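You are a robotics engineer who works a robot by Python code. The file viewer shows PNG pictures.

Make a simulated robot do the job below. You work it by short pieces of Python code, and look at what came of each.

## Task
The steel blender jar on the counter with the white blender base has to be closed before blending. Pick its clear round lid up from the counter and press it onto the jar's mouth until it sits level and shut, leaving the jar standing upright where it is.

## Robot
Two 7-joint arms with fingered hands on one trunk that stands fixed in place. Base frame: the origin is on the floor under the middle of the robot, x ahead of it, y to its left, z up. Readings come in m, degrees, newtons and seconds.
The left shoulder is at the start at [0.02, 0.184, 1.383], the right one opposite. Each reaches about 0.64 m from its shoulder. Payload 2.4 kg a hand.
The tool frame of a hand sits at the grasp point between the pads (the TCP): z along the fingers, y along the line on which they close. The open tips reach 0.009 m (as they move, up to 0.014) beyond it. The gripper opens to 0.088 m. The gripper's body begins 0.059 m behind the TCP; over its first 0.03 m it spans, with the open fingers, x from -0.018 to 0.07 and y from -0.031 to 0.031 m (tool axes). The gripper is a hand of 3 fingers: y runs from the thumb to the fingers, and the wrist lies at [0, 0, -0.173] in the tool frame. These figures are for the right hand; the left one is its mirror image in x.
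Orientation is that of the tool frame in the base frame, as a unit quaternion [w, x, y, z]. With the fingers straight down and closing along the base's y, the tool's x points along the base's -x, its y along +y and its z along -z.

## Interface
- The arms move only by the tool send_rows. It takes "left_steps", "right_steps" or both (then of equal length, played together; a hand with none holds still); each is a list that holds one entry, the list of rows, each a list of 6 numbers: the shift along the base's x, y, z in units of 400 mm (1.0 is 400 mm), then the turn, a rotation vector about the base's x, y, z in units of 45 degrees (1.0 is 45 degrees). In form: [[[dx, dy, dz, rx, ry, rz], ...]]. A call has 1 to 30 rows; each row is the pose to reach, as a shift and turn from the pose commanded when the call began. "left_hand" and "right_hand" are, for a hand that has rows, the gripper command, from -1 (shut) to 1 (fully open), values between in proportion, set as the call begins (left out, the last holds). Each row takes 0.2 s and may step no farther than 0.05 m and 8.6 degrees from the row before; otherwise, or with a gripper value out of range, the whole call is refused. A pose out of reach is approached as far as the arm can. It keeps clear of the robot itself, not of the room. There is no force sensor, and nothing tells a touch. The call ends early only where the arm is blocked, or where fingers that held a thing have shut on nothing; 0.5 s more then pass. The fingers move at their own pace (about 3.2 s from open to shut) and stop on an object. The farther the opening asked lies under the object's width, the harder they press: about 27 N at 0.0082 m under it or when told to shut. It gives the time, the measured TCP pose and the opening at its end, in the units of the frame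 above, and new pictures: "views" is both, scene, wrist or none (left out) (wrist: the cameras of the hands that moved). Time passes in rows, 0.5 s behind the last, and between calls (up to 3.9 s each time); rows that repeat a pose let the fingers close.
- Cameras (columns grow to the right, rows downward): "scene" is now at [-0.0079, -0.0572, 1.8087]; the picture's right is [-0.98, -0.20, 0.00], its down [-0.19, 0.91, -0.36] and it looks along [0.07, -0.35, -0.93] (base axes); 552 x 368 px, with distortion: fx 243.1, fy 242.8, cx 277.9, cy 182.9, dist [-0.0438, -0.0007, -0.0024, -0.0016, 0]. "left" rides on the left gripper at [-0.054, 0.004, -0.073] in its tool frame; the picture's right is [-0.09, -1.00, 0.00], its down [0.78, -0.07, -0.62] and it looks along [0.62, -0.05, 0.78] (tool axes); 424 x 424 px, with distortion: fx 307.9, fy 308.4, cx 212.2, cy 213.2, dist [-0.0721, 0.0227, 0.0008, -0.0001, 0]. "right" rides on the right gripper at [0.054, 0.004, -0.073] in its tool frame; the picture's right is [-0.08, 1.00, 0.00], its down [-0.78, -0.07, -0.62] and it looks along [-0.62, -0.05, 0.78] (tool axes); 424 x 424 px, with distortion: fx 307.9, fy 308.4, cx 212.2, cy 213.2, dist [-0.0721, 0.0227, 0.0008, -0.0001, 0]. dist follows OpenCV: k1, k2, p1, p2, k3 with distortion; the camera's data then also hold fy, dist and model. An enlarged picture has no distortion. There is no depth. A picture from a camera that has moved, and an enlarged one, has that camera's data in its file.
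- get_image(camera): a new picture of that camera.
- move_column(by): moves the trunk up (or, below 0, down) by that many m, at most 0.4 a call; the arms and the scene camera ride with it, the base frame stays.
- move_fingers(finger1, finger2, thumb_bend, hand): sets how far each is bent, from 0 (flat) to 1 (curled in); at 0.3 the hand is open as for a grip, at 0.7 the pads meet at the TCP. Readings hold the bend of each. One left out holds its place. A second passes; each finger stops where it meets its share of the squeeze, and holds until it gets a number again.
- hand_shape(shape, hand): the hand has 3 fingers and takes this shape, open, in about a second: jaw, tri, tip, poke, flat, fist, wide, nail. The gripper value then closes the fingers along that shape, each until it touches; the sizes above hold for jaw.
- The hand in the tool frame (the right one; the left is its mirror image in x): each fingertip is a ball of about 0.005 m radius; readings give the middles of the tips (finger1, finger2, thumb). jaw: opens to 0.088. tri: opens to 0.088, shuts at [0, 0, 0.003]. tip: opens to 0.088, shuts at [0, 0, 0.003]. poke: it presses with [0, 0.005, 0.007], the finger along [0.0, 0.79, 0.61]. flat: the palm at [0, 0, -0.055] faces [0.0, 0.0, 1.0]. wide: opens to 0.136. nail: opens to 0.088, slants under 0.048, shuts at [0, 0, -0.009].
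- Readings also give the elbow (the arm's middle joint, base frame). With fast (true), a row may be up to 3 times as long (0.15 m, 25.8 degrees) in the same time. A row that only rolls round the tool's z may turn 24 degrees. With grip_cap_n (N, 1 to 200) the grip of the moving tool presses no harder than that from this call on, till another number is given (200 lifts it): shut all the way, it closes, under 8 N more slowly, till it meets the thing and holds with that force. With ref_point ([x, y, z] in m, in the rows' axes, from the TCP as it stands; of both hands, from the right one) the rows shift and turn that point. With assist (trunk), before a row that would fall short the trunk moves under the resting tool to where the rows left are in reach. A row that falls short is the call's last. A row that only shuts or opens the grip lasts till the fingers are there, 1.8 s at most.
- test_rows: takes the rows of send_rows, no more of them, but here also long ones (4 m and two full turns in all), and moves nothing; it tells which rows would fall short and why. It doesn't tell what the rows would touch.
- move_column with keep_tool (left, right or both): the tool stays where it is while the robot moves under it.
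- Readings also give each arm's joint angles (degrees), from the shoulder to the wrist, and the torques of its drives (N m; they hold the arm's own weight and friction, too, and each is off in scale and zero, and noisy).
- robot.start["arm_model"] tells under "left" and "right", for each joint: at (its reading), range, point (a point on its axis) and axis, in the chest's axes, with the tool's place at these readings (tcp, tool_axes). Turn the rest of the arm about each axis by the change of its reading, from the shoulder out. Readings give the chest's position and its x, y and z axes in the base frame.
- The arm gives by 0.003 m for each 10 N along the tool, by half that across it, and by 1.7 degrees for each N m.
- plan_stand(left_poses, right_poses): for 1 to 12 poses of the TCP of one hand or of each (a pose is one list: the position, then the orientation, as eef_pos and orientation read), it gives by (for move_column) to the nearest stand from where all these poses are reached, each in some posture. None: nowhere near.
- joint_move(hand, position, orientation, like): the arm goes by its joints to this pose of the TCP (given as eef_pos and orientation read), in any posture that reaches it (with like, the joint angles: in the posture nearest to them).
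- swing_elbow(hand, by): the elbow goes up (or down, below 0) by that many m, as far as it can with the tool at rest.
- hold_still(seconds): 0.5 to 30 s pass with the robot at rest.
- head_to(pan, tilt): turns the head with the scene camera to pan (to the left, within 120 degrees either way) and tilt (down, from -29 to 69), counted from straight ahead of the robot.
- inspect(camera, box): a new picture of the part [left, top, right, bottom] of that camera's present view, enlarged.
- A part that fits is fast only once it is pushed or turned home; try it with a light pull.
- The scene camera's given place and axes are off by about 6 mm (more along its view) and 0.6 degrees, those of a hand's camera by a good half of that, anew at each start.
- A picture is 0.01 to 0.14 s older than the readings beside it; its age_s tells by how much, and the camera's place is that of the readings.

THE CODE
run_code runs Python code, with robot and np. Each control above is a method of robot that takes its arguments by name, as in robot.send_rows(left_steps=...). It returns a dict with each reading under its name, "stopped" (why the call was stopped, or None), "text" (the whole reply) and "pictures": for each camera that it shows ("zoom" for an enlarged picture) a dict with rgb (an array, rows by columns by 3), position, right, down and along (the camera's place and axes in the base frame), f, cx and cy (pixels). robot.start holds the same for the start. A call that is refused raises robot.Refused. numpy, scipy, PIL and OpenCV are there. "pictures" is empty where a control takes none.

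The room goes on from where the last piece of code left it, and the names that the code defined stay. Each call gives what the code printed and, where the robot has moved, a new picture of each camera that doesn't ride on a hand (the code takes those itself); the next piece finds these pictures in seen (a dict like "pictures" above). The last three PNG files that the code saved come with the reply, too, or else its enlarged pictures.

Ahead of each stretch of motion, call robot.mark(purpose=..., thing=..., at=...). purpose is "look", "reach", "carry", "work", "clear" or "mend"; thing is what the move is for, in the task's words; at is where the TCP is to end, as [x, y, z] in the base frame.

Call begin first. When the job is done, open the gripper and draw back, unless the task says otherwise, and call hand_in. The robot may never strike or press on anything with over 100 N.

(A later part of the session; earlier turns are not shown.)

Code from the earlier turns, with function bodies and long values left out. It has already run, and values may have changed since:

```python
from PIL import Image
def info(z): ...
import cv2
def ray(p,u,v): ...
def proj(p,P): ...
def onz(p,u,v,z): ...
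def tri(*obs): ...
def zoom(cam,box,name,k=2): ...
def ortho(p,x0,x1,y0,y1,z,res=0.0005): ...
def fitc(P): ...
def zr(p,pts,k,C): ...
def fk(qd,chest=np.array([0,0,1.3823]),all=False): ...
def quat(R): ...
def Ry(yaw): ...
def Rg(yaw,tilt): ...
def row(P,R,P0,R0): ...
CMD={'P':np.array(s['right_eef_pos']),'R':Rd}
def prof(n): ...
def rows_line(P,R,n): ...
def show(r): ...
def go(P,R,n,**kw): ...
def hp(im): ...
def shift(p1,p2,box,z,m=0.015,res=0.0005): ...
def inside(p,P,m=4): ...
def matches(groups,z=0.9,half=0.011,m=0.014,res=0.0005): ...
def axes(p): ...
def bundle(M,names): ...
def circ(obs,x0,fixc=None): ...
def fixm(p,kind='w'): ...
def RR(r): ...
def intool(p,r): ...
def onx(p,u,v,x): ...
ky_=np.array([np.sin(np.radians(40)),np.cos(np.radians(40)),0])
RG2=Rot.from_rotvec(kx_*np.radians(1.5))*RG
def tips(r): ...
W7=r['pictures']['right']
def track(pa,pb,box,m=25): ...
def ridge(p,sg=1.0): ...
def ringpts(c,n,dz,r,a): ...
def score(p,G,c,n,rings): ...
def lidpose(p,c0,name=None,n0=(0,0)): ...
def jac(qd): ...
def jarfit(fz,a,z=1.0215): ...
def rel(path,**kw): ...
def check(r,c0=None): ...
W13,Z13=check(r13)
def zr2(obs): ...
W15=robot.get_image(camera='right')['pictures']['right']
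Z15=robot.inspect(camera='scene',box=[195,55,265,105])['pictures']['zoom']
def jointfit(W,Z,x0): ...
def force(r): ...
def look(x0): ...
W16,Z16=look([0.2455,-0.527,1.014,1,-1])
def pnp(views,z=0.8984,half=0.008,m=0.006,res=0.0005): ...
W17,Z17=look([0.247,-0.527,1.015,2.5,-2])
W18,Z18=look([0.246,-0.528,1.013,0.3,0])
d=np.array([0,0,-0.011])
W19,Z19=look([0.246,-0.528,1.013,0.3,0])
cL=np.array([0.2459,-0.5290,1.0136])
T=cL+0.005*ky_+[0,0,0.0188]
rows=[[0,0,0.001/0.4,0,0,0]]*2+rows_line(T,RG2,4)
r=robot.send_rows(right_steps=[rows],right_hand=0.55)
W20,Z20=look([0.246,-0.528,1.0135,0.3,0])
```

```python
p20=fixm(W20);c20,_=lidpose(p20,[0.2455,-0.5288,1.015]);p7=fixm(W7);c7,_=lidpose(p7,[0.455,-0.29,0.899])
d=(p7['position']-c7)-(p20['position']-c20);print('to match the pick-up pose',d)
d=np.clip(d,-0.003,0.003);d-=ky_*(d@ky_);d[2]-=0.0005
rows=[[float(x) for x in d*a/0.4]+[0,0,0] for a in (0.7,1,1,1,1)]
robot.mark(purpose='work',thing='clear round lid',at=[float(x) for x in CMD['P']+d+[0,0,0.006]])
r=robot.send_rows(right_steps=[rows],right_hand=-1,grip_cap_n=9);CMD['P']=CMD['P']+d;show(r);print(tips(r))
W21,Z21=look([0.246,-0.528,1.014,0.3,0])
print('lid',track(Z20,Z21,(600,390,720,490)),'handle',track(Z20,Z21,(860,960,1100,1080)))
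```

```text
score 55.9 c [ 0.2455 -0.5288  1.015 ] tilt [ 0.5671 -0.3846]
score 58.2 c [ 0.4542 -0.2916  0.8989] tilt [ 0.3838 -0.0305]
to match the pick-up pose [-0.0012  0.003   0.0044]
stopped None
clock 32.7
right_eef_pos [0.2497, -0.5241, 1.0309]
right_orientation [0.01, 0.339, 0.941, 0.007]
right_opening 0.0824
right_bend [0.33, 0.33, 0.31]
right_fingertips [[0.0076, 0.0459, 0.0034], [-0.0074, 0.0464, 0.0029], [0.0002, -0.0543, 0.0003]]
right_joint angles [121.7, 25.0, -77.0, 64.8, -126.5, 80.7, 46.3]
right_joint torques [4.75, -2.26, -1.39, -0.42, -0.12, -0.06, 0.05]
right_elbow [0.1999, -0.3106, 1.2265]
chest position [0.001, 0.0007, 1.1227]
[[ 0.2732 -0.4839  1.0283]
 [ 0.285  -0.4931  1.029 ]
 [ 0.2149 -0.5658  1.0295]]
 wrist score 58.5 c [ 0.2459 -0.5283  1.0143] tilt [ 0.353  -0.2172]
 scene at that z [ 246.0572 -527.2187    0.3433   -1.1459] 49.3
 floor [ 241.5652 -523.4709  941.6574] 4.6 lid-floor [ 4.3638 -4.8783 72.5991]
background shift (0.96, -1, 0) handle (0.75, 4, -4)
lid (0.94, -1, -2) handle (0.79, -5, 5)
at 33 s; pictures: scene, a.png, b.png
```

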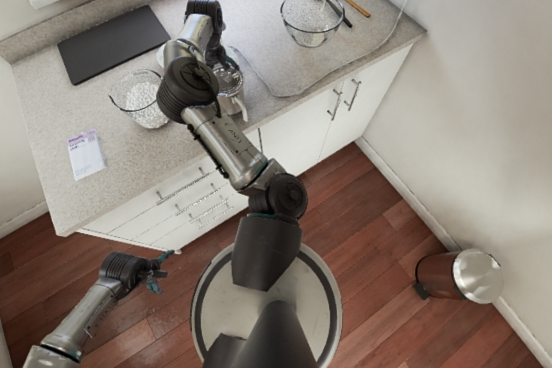

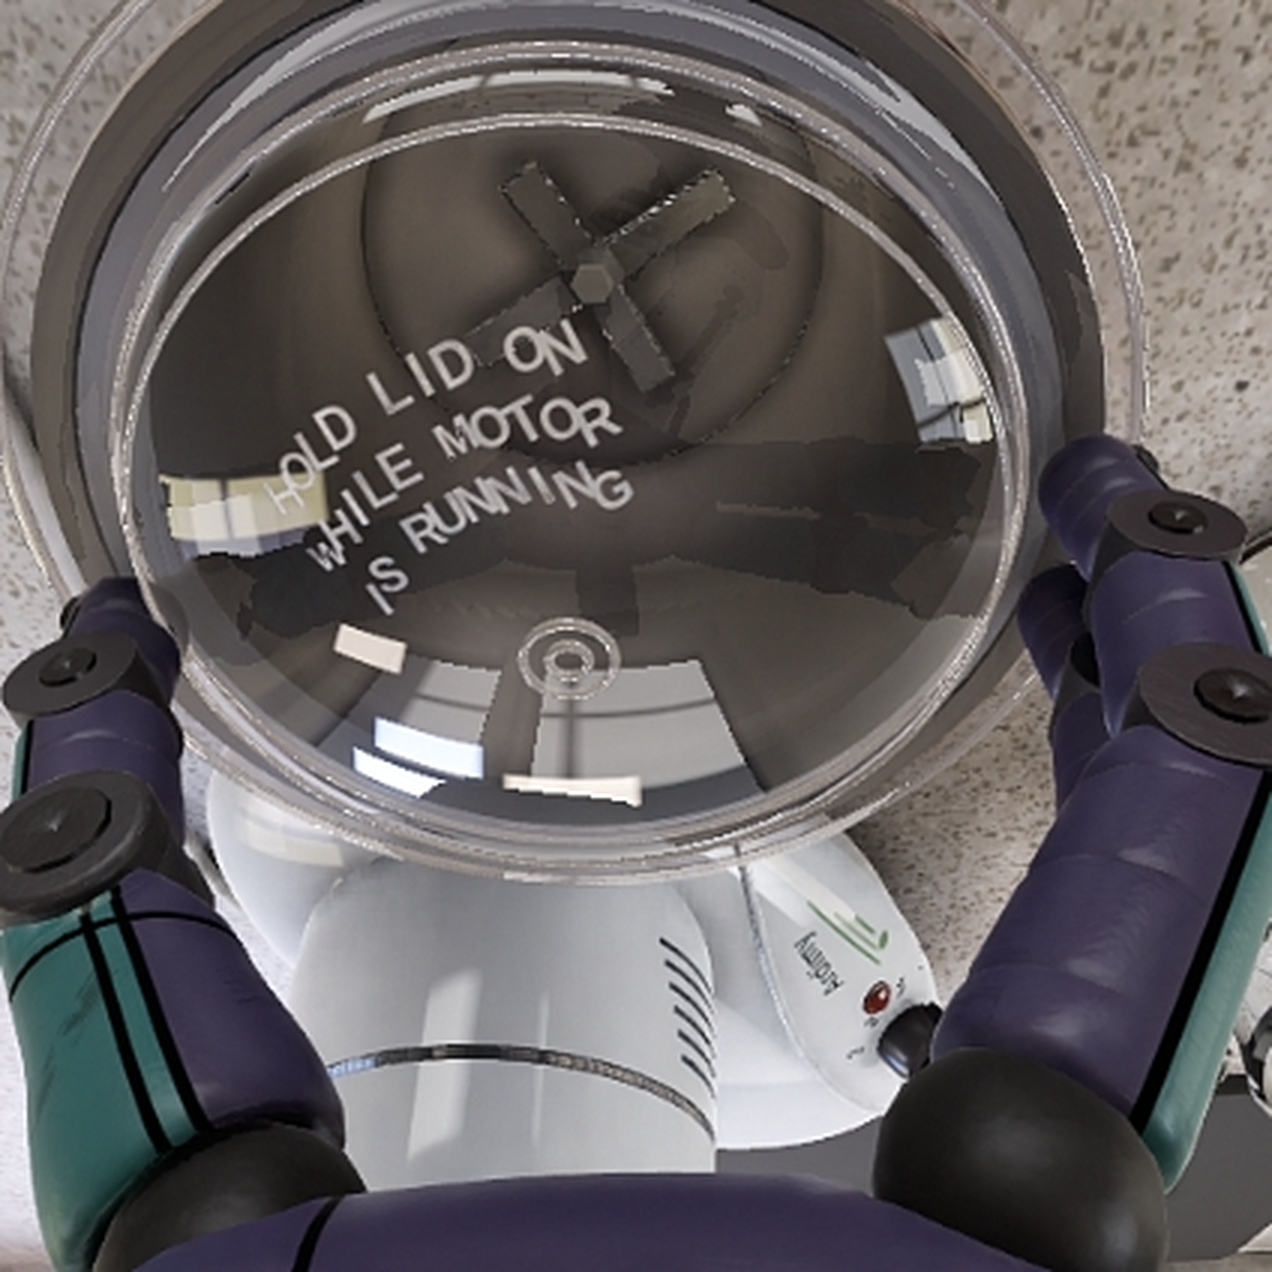

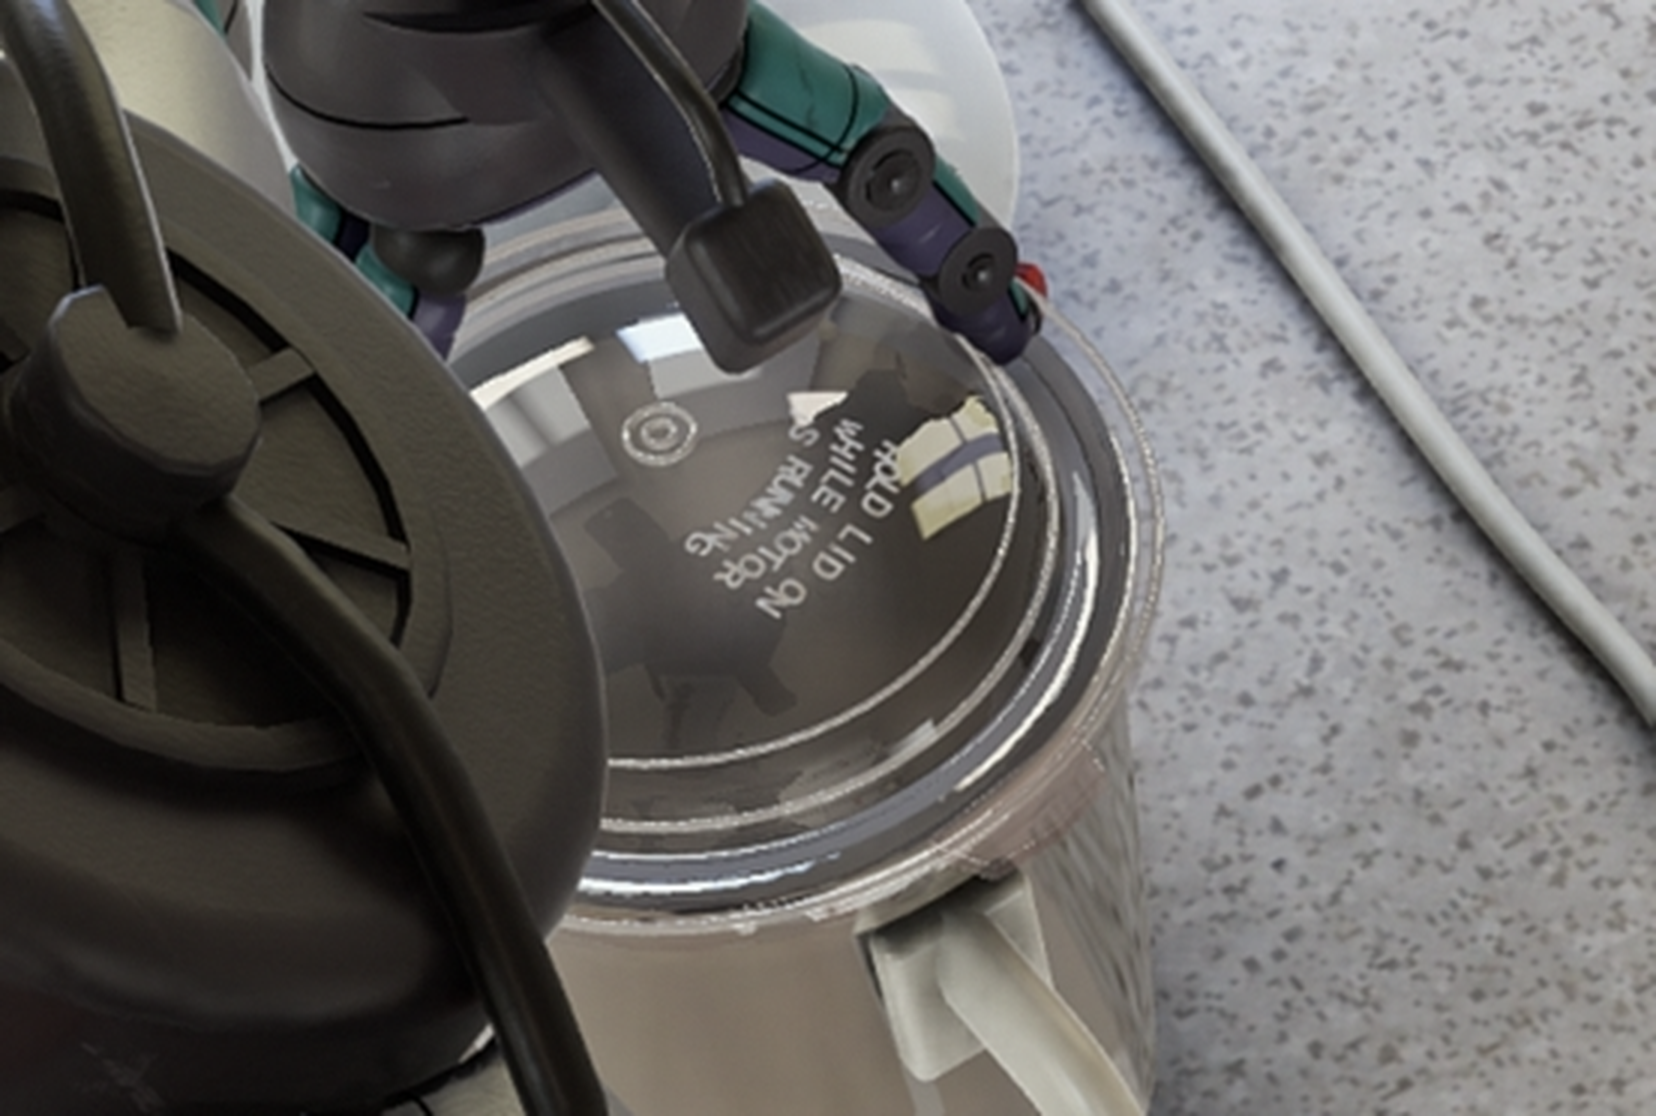

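```python
r22=rel([[0,0,0.001],[0,0,0.0015],[0,0,0.003],[0,0,0.005],[0,0,0.007]])
W22,Z22=look([0.246,-0.528,1.016,0.3,0])
print('lid',track(Z21,Z22,(600,390,720,490),45),'handle',track(Z21,Z22,(860,960,1100,1060),45))
```

```text
stopped None
clock 34.2
right_eef_pos [0.2482, -0.5243, 1.0383]
right_orientation [0.009, 0.34, 0.94, 0.008]
right_opening 0.0772
right_bend [0.39, 0.39, 0.31]
right_fingertips [[0.0089, 0.0389, 0.0042], [-0.0071, 0.0389, 0.0038], [-0.0007, -0.0486, 0.0028]]
right_joint angles [122.4, 25.1, -77.7, 64.1, -126.8, 81.6, 46.5]
right_joint torques [4.84, -2.57, -2.16, -1.36, -0.07, 0.01, 0.05]
right_elbow [0.1968, -0.3073, 1.2287]
chest position [0.0012, 0.0003, 1.1226]
cmd [ 0.2471 -0.5225  1.0419]
force on hand [0.446  1.8944 0.5058]
 wrist score 62.5 c [ 0.2446 -0.5288  1.0138] tilt [ 0.2254 -0.1255]
 scene at that z [ 245.6992 -528.0021    0.2562   -0.9375] 47.0
 floor [ 241.1261 -524.591   941.4485] 4.5 lid-floor [ 3.4622 -4.2585 72.322 ]
background shift (0.97, 0, -1) handle (0.73, 8, -1)
lid (0.94, 5, -1) handle (0.92, 2, 0)
at 34 s; pictures: scene, a.png, b.png
```

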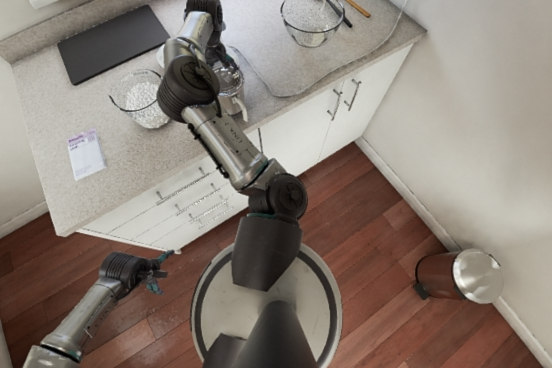

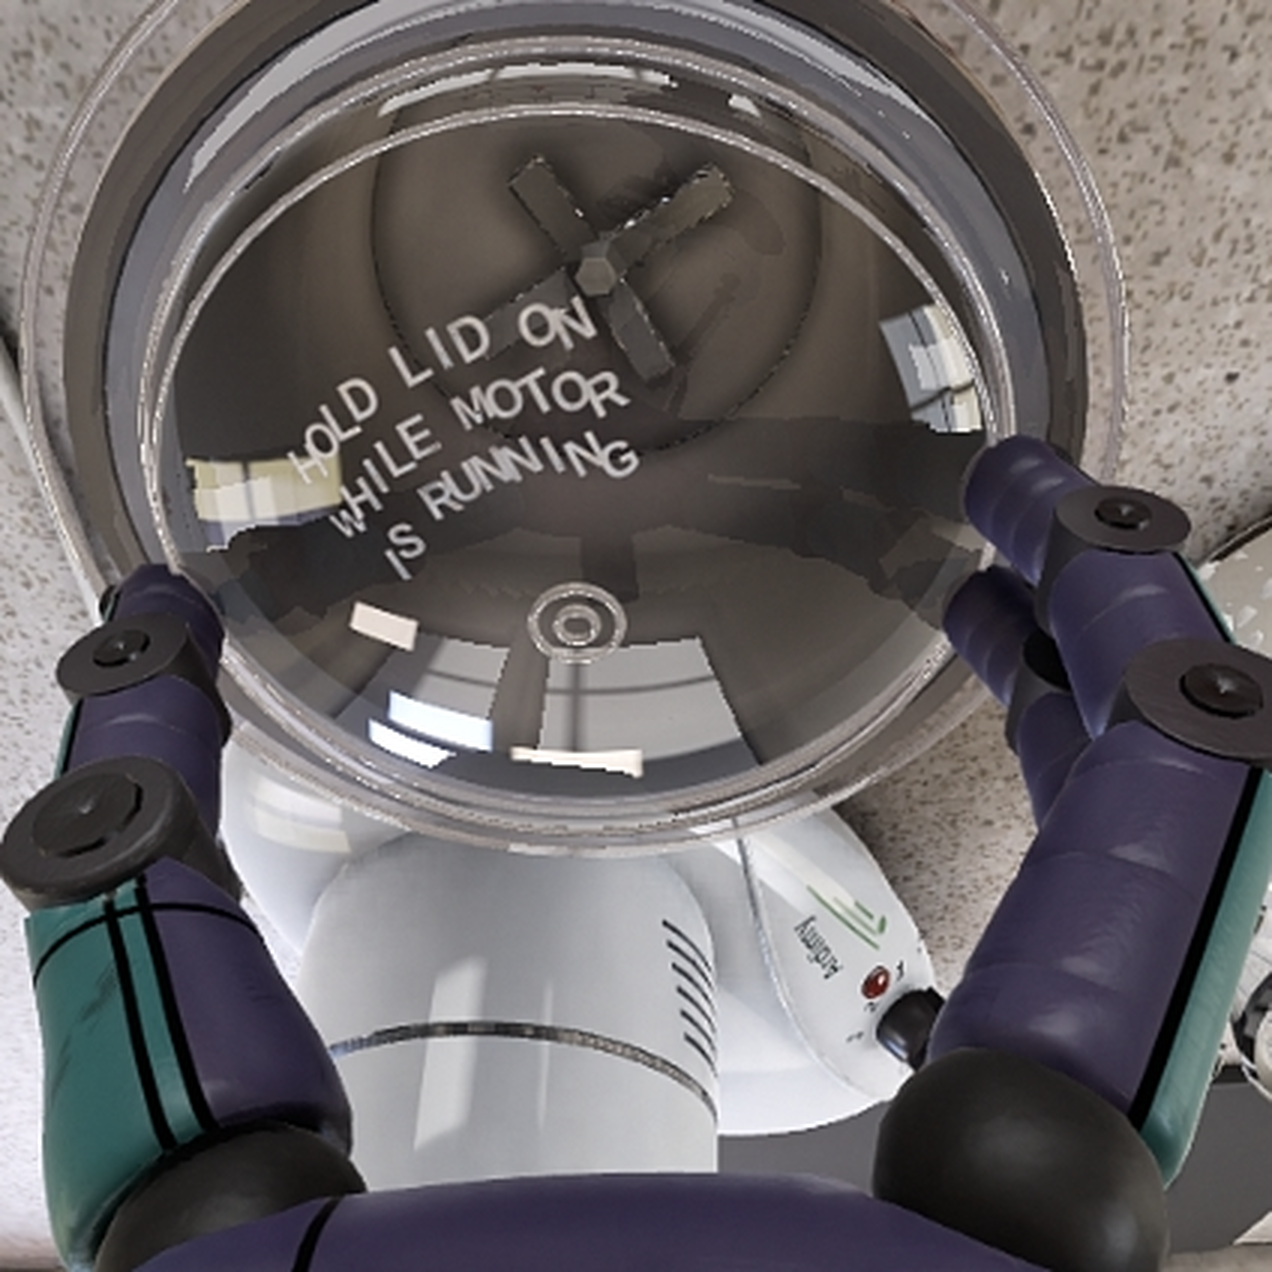

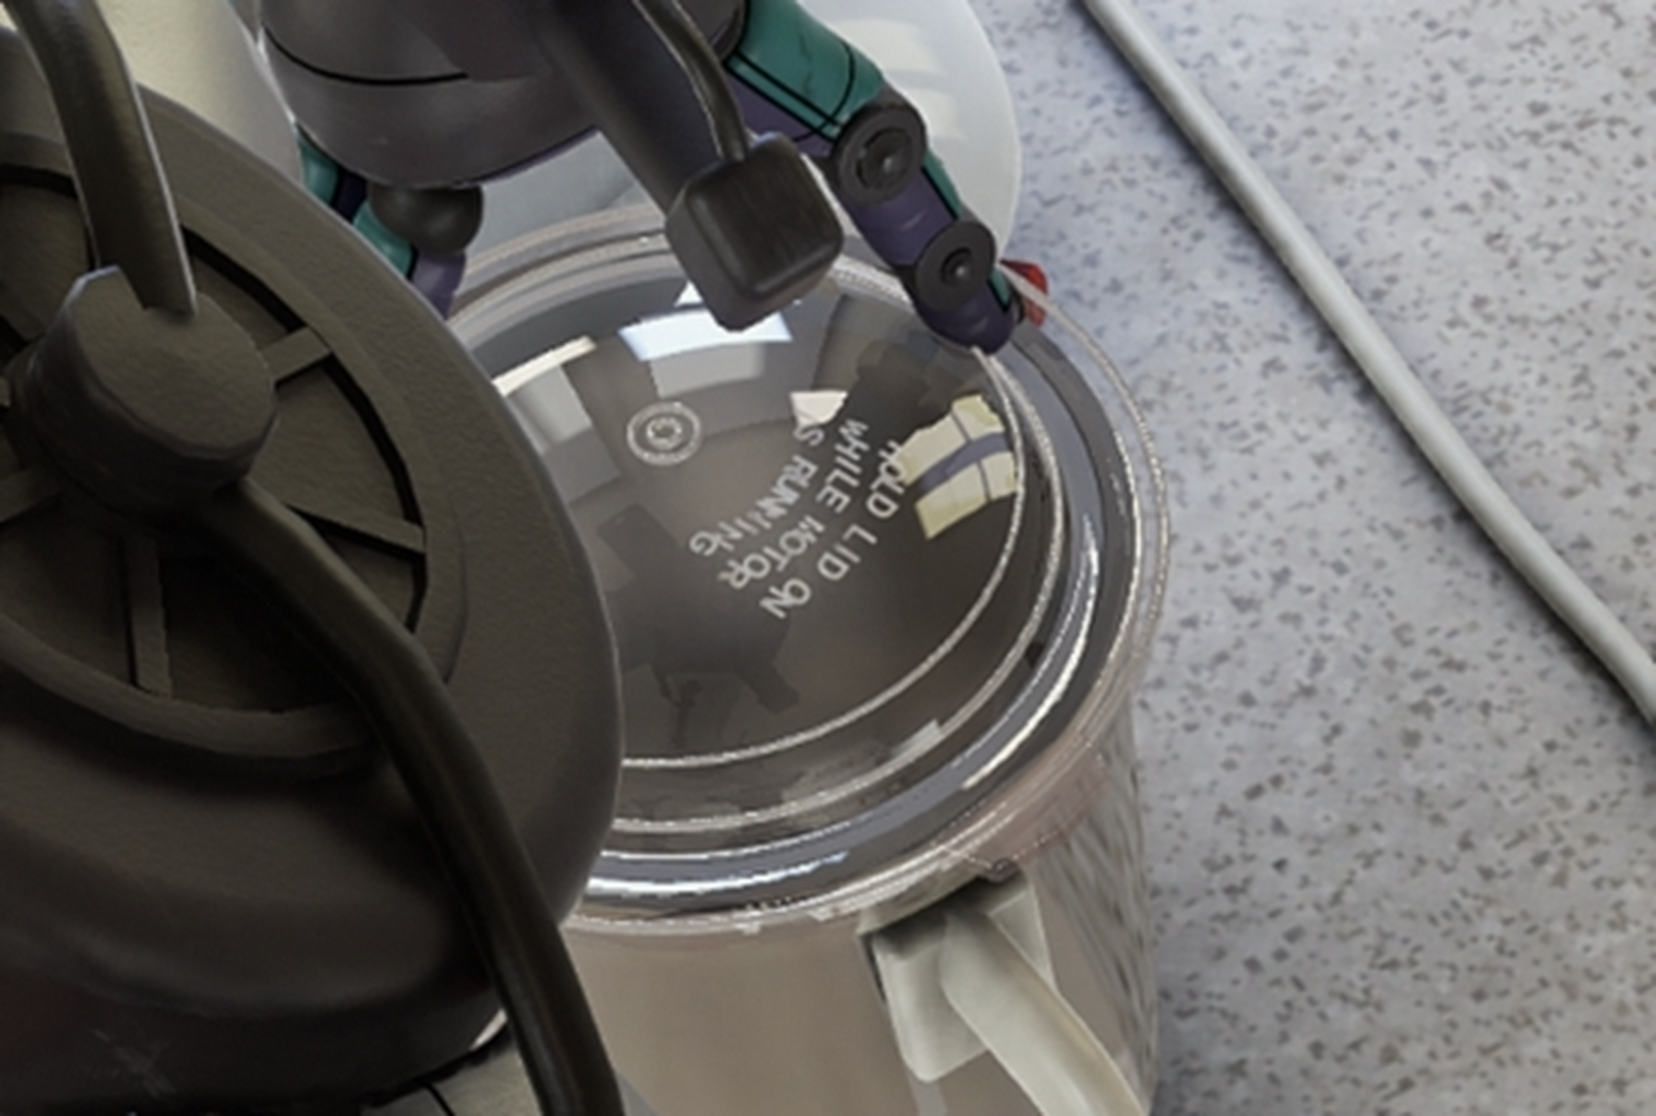

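```python
Z23=robot.inspect(camera='scene',box=[195,55,265,105])['pictures']['zoom']
def sub(pa,pb,box,m=6):
    a=cv2.GaussianBlur(cv2.cvtColor(pa['rgb'],cv2.COLOR_RGB2GRAY).astype(np.float32),(0,0),0.8);b=cv2.GaussianBlur(cv2.cvtColor(pb['rgb'],cv2.COLOR_RGB2GRAY).astype(np.float32),(0,0),0.8)
    a-=cv2.GaussianBlur(a,(0,0),3);b-=cv2.GaussianBlur(b,(0,0),3)
    x0,y0,x1,y1=[v//3 for v in box];c=cv2.matchTemplate(b[y0-m:y1+m,x0-m:x1+m],a[y0:y1,x0:x1],cv2.TM_CCOEFF_NORMED);_,mx,_,l=cv2.minMaxLoc(c)
    try:
        sx=0.5*(c[l[1],l[0]-1]-c[l[1],l[0]+1])/(c[l[1],l[0]-1]-2*mx+c[l[1],l[0]+1]);sy=0.5*(c[l[1]-1,l[0]]-c[l[1]+1,l[0]])/(c[l[1]-1,l[0]]-2*mx+c[l[1]+1,l[0]])
    except IndexError: sx=sy=0
    return np.round(np.array([l[0]+sx-m,l[1]+sy-m])/2.6,2)
for nm,Z in (('17',Z17),('18',Z18),('19',Z19),('20',Z20),('21',Z21),('22',Z22),('23',Z23)):
    print(nm,'apex',sub(Z20,Z,(615,400,705,475)),'text',sub(Z20,Z,(740,480,880,620)),'tab',sub(Z20,Z,(935,735,1115,870)),'bracket',sub(Z20,Z,(865,935,1060,1090)),'bg',sub(Z20,Z,(1250,60,1600,200)))
ims=[cv2.resize(Z['rgb'][210:350,230:400],None,fx=4,fy=4,interpolation=cv2.INTER_CUBIC) for Z in (Z18,Z20,Z21,Z23)]
Image.fromarray(np.vstack([np.hstack(ims[:2]),np.hstack(ims[2:])])).save('a.png')
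Za=zoom('right',[0,0,110,110],'b.png',2)
Zb=zoom('right',[280,0,390,110],'c.png',2)
```

```text
17 apex [-0.48  0.22] text [-0.49  0.21] tab [-0.4  -0.01] bracket [-0.29 -0.16] bg [-0.29  0.01]
18 apex [-0.18  0.12] text [-0.25  0.05] tab [-0.23  0.09] bracket [-0.09 -0.23] bg [-0.09  0.18]
19 apex [-0.75 -0.24] text [-0.8  -0.26] tab [-0.67 -0.31] bracket [-0.47 -0.39] bg [-0.45 -0.21]
20 apex [-0.  0.] text [-0. -0.] tab [-0. -0.] bracket [0. 0.] bg [-0.  0.]
21 apex [-0.11 -0.26] text [-0.36 -0.01] tab [-0.41 -0.02] bracket [-0.76  0.24] bg [-0.22  0.02]
22 apex [ 0.54 -0.38] text [0.26 0.02] tab [ 0.22 -0.13] bracket [-0.45  0.39] bg [-0.03 -0.01]
23 apex [ 0.54 -0.38] text [0.26 0.02] tab [ 0.22 -0.13] bracket [-0.45  0.39] bg [-0.03 -0.01]
b.png 424 424 {'position': [0.2083, -0.4874, 1.1106], 'right': [0.7025, 0.7114, 0.023], 'down': [0.5422, -0.5557, 0.6303], 'along': [0.4611, -0.4303, -0.776], 'f': 1087.4, 'cx': 790.5, 'cy': 793.9, 'age_s': 0.076}
c.png 424 424 {'position': [0.2083, -0.4874, 1.1106], 'right': [0.7025, 0.7114, 0.023], 'down': [0.5422, -0.5557, 0.6303], 'along': [0.4611, -0.4303, -0.776], 'f': 1093.6, 'cx': -241.7, 'cy': 794.5, 'age_s': 0.076}
at 34 s; pictures: a.png, b.png, c.png
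```

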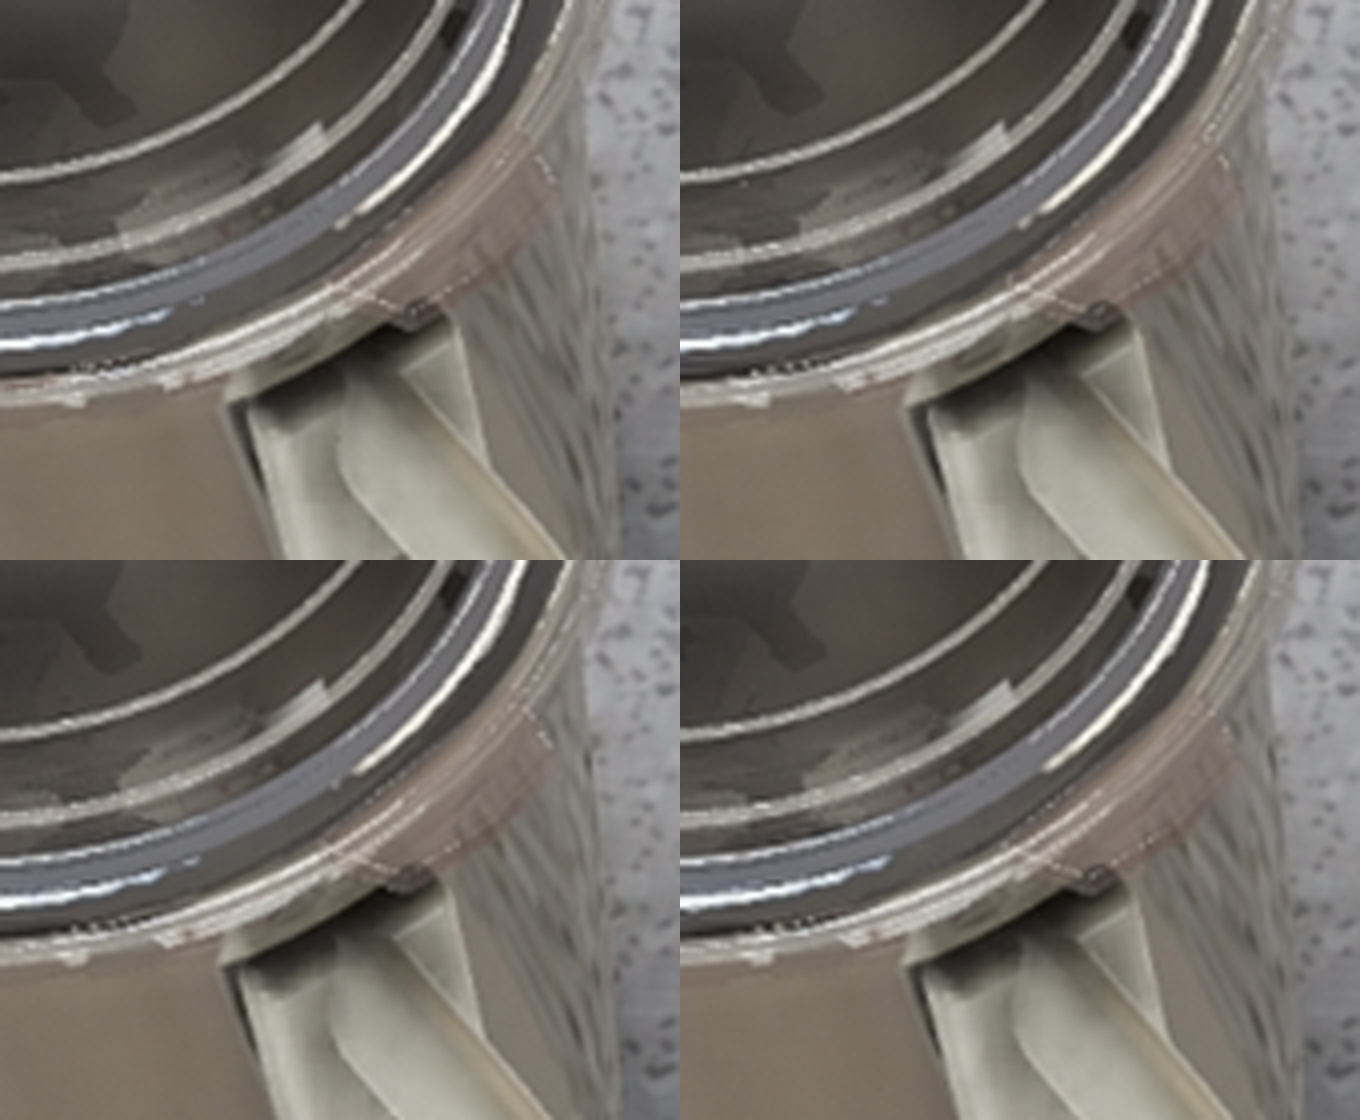

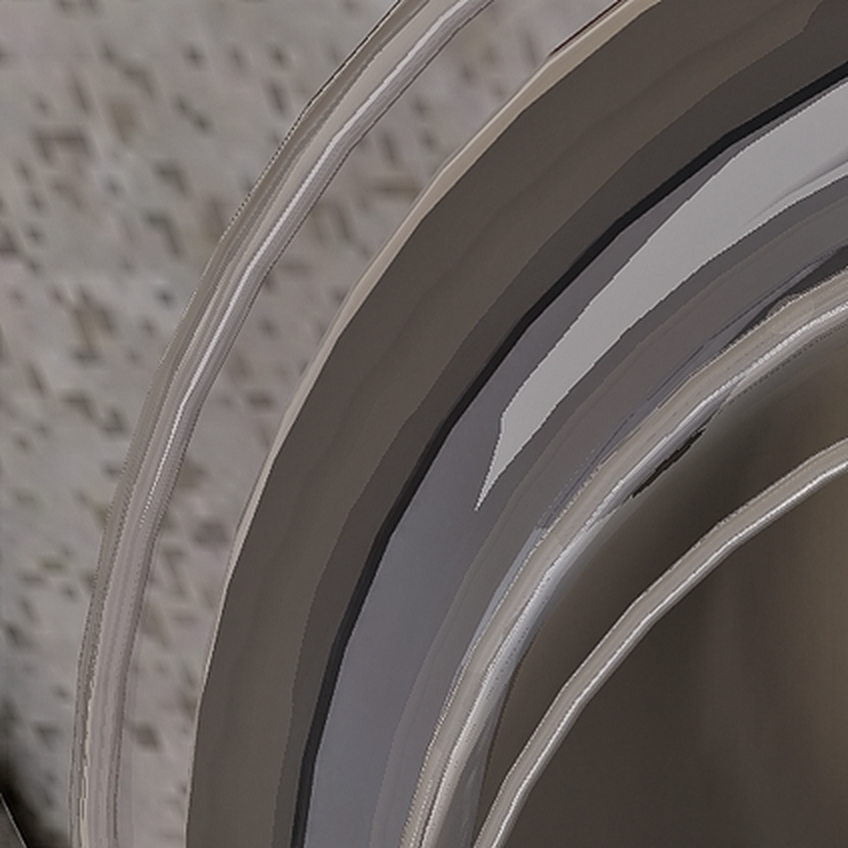

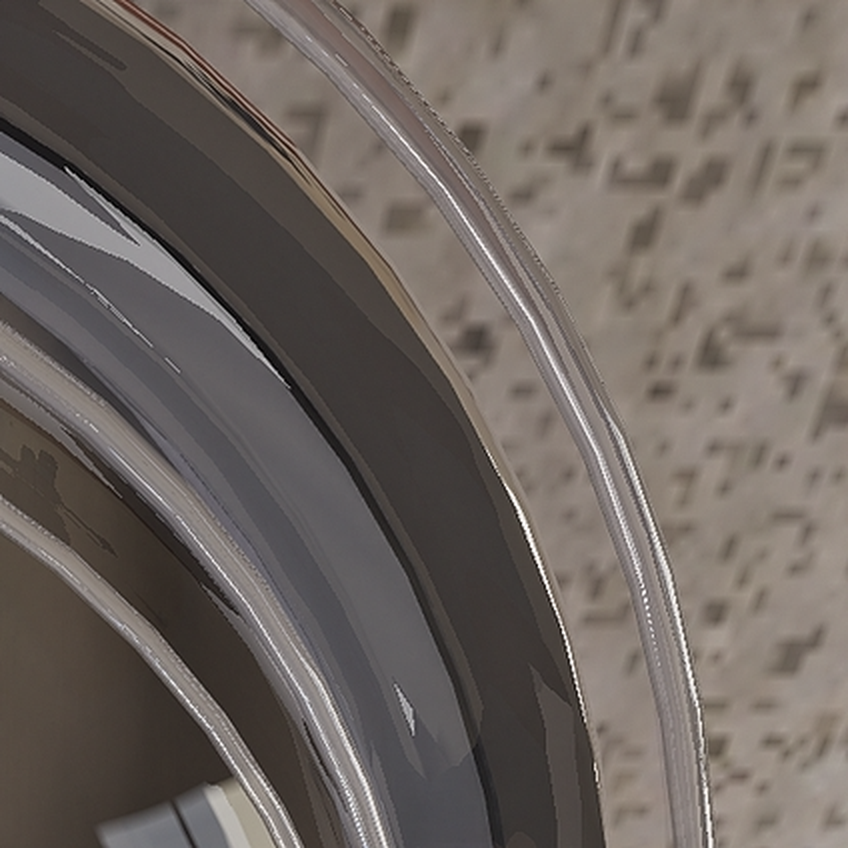

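```python
ims=[cv2.resize(Z['rgb'][55:135,130:380],None,fx=5,fy=5,interpolation=cv2.INTER_CUBIC) for Z in (Z15,Z16,Z17,Z23)]
for im in ims:
    for y in range(0,400,50): im[y,::6]=(255,0,0)
Image.fromarray(np.vstack(ims)).save('a.png')
for nm,W,x0 in (('13',W13,[0.2459,-0.5247,1.0193,1.6,-2.9]),('15',W15,[0.2454,-0.5277,1.0168,3.6,-3.9]),('16',W16,[0.2442,-0.5255,1.017,4.6,-3.9]),('17',W17,[0.2462,-0.5286,1.014,0.4,0]),('19',W19,[0.2459,-0.5293,1.0136,0.4,0]),('20',W20,[0.2455,-0.5288,1.015,0.4,0]),('22',W22,[0.2446,-0.5288,1.0138,0.2,0])):
    print(nm);pp=pnp([fixm(W)])(fixm(W));c,n=lidpose(pp,x0[:3],None,x0[3:]);print('   far/near rim pts',ringpts(c,n,0.008,0.055,np.array([0,np.pi])))
```

```text
13
62 [ 0.31   -0.58    0.3106 -0.5784] [ 0.48   -0.42    0.4811 -0.4183] d mm [0.3201 0.6937 0.1815] deg [ 0.1071 -0.0644  0.1419] sd [0.9619 0.8488 1.5733] rms 0.06527259534550023
score 56.5 c [ 0.2464 -0.5237  1.0194] tilt [ 1.5389 -2.9922]
   far/near rim pts [[ 0.2887 -0.5594  1.0244]
 [ 0.2045 -0.4889  1.0304]]
15
85 [ 0.3    -0.58    0.3009 -0.578 ] [ 0.48   -0.42    0.4819 -0.4175] d mm [0.4964 1.1315 0.5705] deg [ 0.165  -0.0867  0.1595] sd [0.8873 0.7115 1.3356] rms 0.07253027249540245
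score 54.9 c [ 0.2462 -0.5262  1.0173] tilt [ 3.5748 -4.0518]
   far/near rim pts [[ 0.2887 -0.5619  1.0202]
 [ 0.2047 -0.4916  1.0304]]
16
78 [ 0.31   -0.58    0.3111 -0.5807] [ 0.48   -0.43    0.482  -0.4304] d mm [ 0.3279 -0.6615 -0.6225] deg [ 0.0347 -0.2545  0.0174] sd [0.8034 0.746  1.6219] rms 0.06635719894593217
score 43.8 c [ 0.2449 -0.5261  1.0165] tilt [ 4.367  -3.9178]
   far/near rim pts [[ 0.2875 -0.5618  1.0189]
 [ 0.2036 -0.4915  1.0301]]
17
123 [ 0.21   -0.72    0.2105 -0.7183] [ 0.48   -0.43    0.4798 -0.4289] d mm [-0.1082  0.1971 -0.3773] deg [ 0.1389 -0.028   0.1525] sd [0.2402 0.6222 0.3649] rms 0.07353358515072017
score 51.7 c [ 0.2462 -0.5281  1.0135] tilt [ 0.3972 -0.1611]
   far/near rim pts [[ 0.2884 -0.5635  1.0211]
 [ 0.2042 -0.4928  1.0219]]
19
97 [ 0.21   -0.73    0.2108 -0.7283] [ 0.48   -0.43    0.4811 -0.4282] d mm [0.072  1.0686 0.1723] deg [ 0.0989 -0.076   0.135 ] sd [0.2573 0.6686 0.4124] rms 0.07357469041549547
score 49.5 c [ 0.2462 -0.528   1.0137] tilt [ 0.4618 -0.1585]
   far/near rim pts [[ 0.2884 -0.5634  1.0213]
 [ 0.2041 -0.4927  1.0222]]
20
29 [ 0.31   -0.58    0.3101 -0.5793] [ 0.48   -0.43    0.4815 -0.4297] d mm [ 0.5377  0.8954 -0.4024] deg [-0.3135 -0.054   0.2563] sd [1.0338 1.1586 1.6693] rms 0.08663951109957879
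score 55.8 c [ 0.2463 -0.5282  1.0149] tilt [ 0.5015 -0.087 ]
   far/near rim pts [[ 0.2885 -0.5636  1.0225]
 [ 0.2042 -0.4929  1.0233]]
22
99 [ 0.3    -0.58    0.3004 -0.5786] [ 0.48   -0.42    0.4807 -0.4192] d mm [ 0.9911  0.0663 -0.095 ] deg [0.0451 0.0472 0.2362] sd [0.8058 0.6465 1.2945] rms 0.06835875850144668
score 62.5 c [ 0.2457 -0.5286  1.0136] tilt [ 0.2398 -0.1316]
   far/near rim pts [[ 0.2878 -0.5639  1.0214]
 [ 0.2036 -0.4932  1.0219]]
at 34 s; pictures: a.png
```

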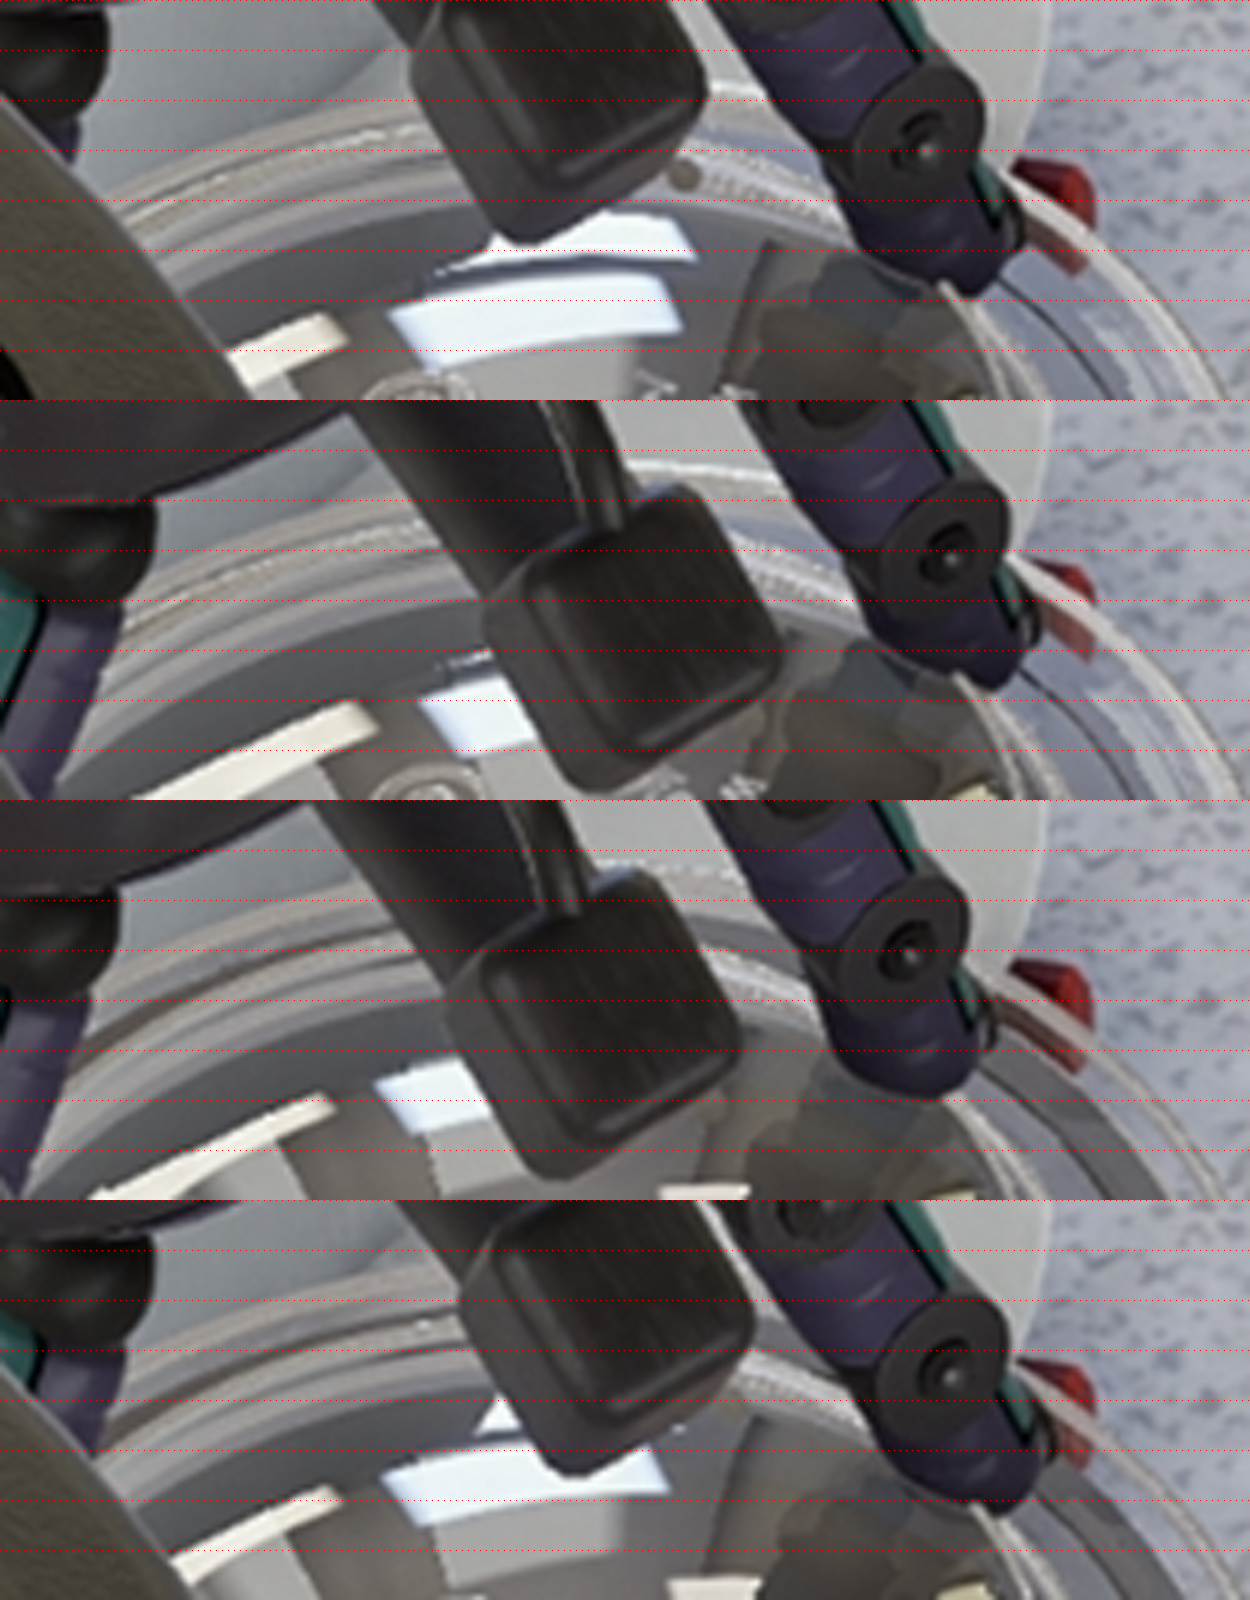

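```python
robot.mark(purpose='clear',thing='clear round lid',at=[0.27,-0.33,1.12])
r24=rel([[0,0,0],[0,0,0.002],[0,0,0.005]],right_hand=0.55)
W24,Z24=look([0.246,-0.528,1.014,0.3,0])
Z=Z24;print('apex',sub(Z20,Z,(615,400,705,475)),'text',sub(Z20,Z,(740,480,880,620)),'tab',sub(Z20,Z,(935,735,1115,870)),'bracket',sub(Z20,Z,(865,935,1060,1090)),'bg',sub(Z20,Z,(1250,60,1600,200)))
```

```text
stopped None
clock 36.8
right_eef_pos [0.2479, -0.525, 1.0421]
right_orientation [0.009, 0.34, 0.94, 0.007]
right_opening 0.1047
right_bend [0.18, 0.18, 0.1]
right_fingertips [[0.009, 0.0579, -0.0017], [-0.0075, 0.0585, -0.001], [-0.0008, -0.0591, -0.0021]]
right_joint angles [122.8, 25.0, -78.3, 63.7, -127.1, 82.4, 46.7]
right_joint torques [5.53, -2.55, -2.11, -0.97, 0.01, 0.0, -0.01]
right_elbow [0.1976, -0.3071, 1.2298]
chest position [0.0011, 0.0003, 1.1227]
cmd [ 0.2471 -0.5225  1.0469]
force on hand [ 1.2125  0.8209 -0.6661]
 wrist score 72.8 c [ 0.2447 -0.5302  1.015 ] tilt [ 0.4117 -0.1411]
 scene at that z [ 245.4423 -526.7883    0.4511   -1.0349] 48.1
 floor [ 243.1577 -526.6362  937.7388] 3.8 lid-floor [ 1.5484 -3.5274 77.237 ]
background shift (0.97, 0, -1) handle (0.74, 6, -1)
apex [ 0.18 -0.36] text [-0.14 -0.  ] tab [-0.23  0.13] bracket [-0.71  0.25] bg [-0.03  0.  ]
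at 37 s; pictures: scene, a.png, b.png
```

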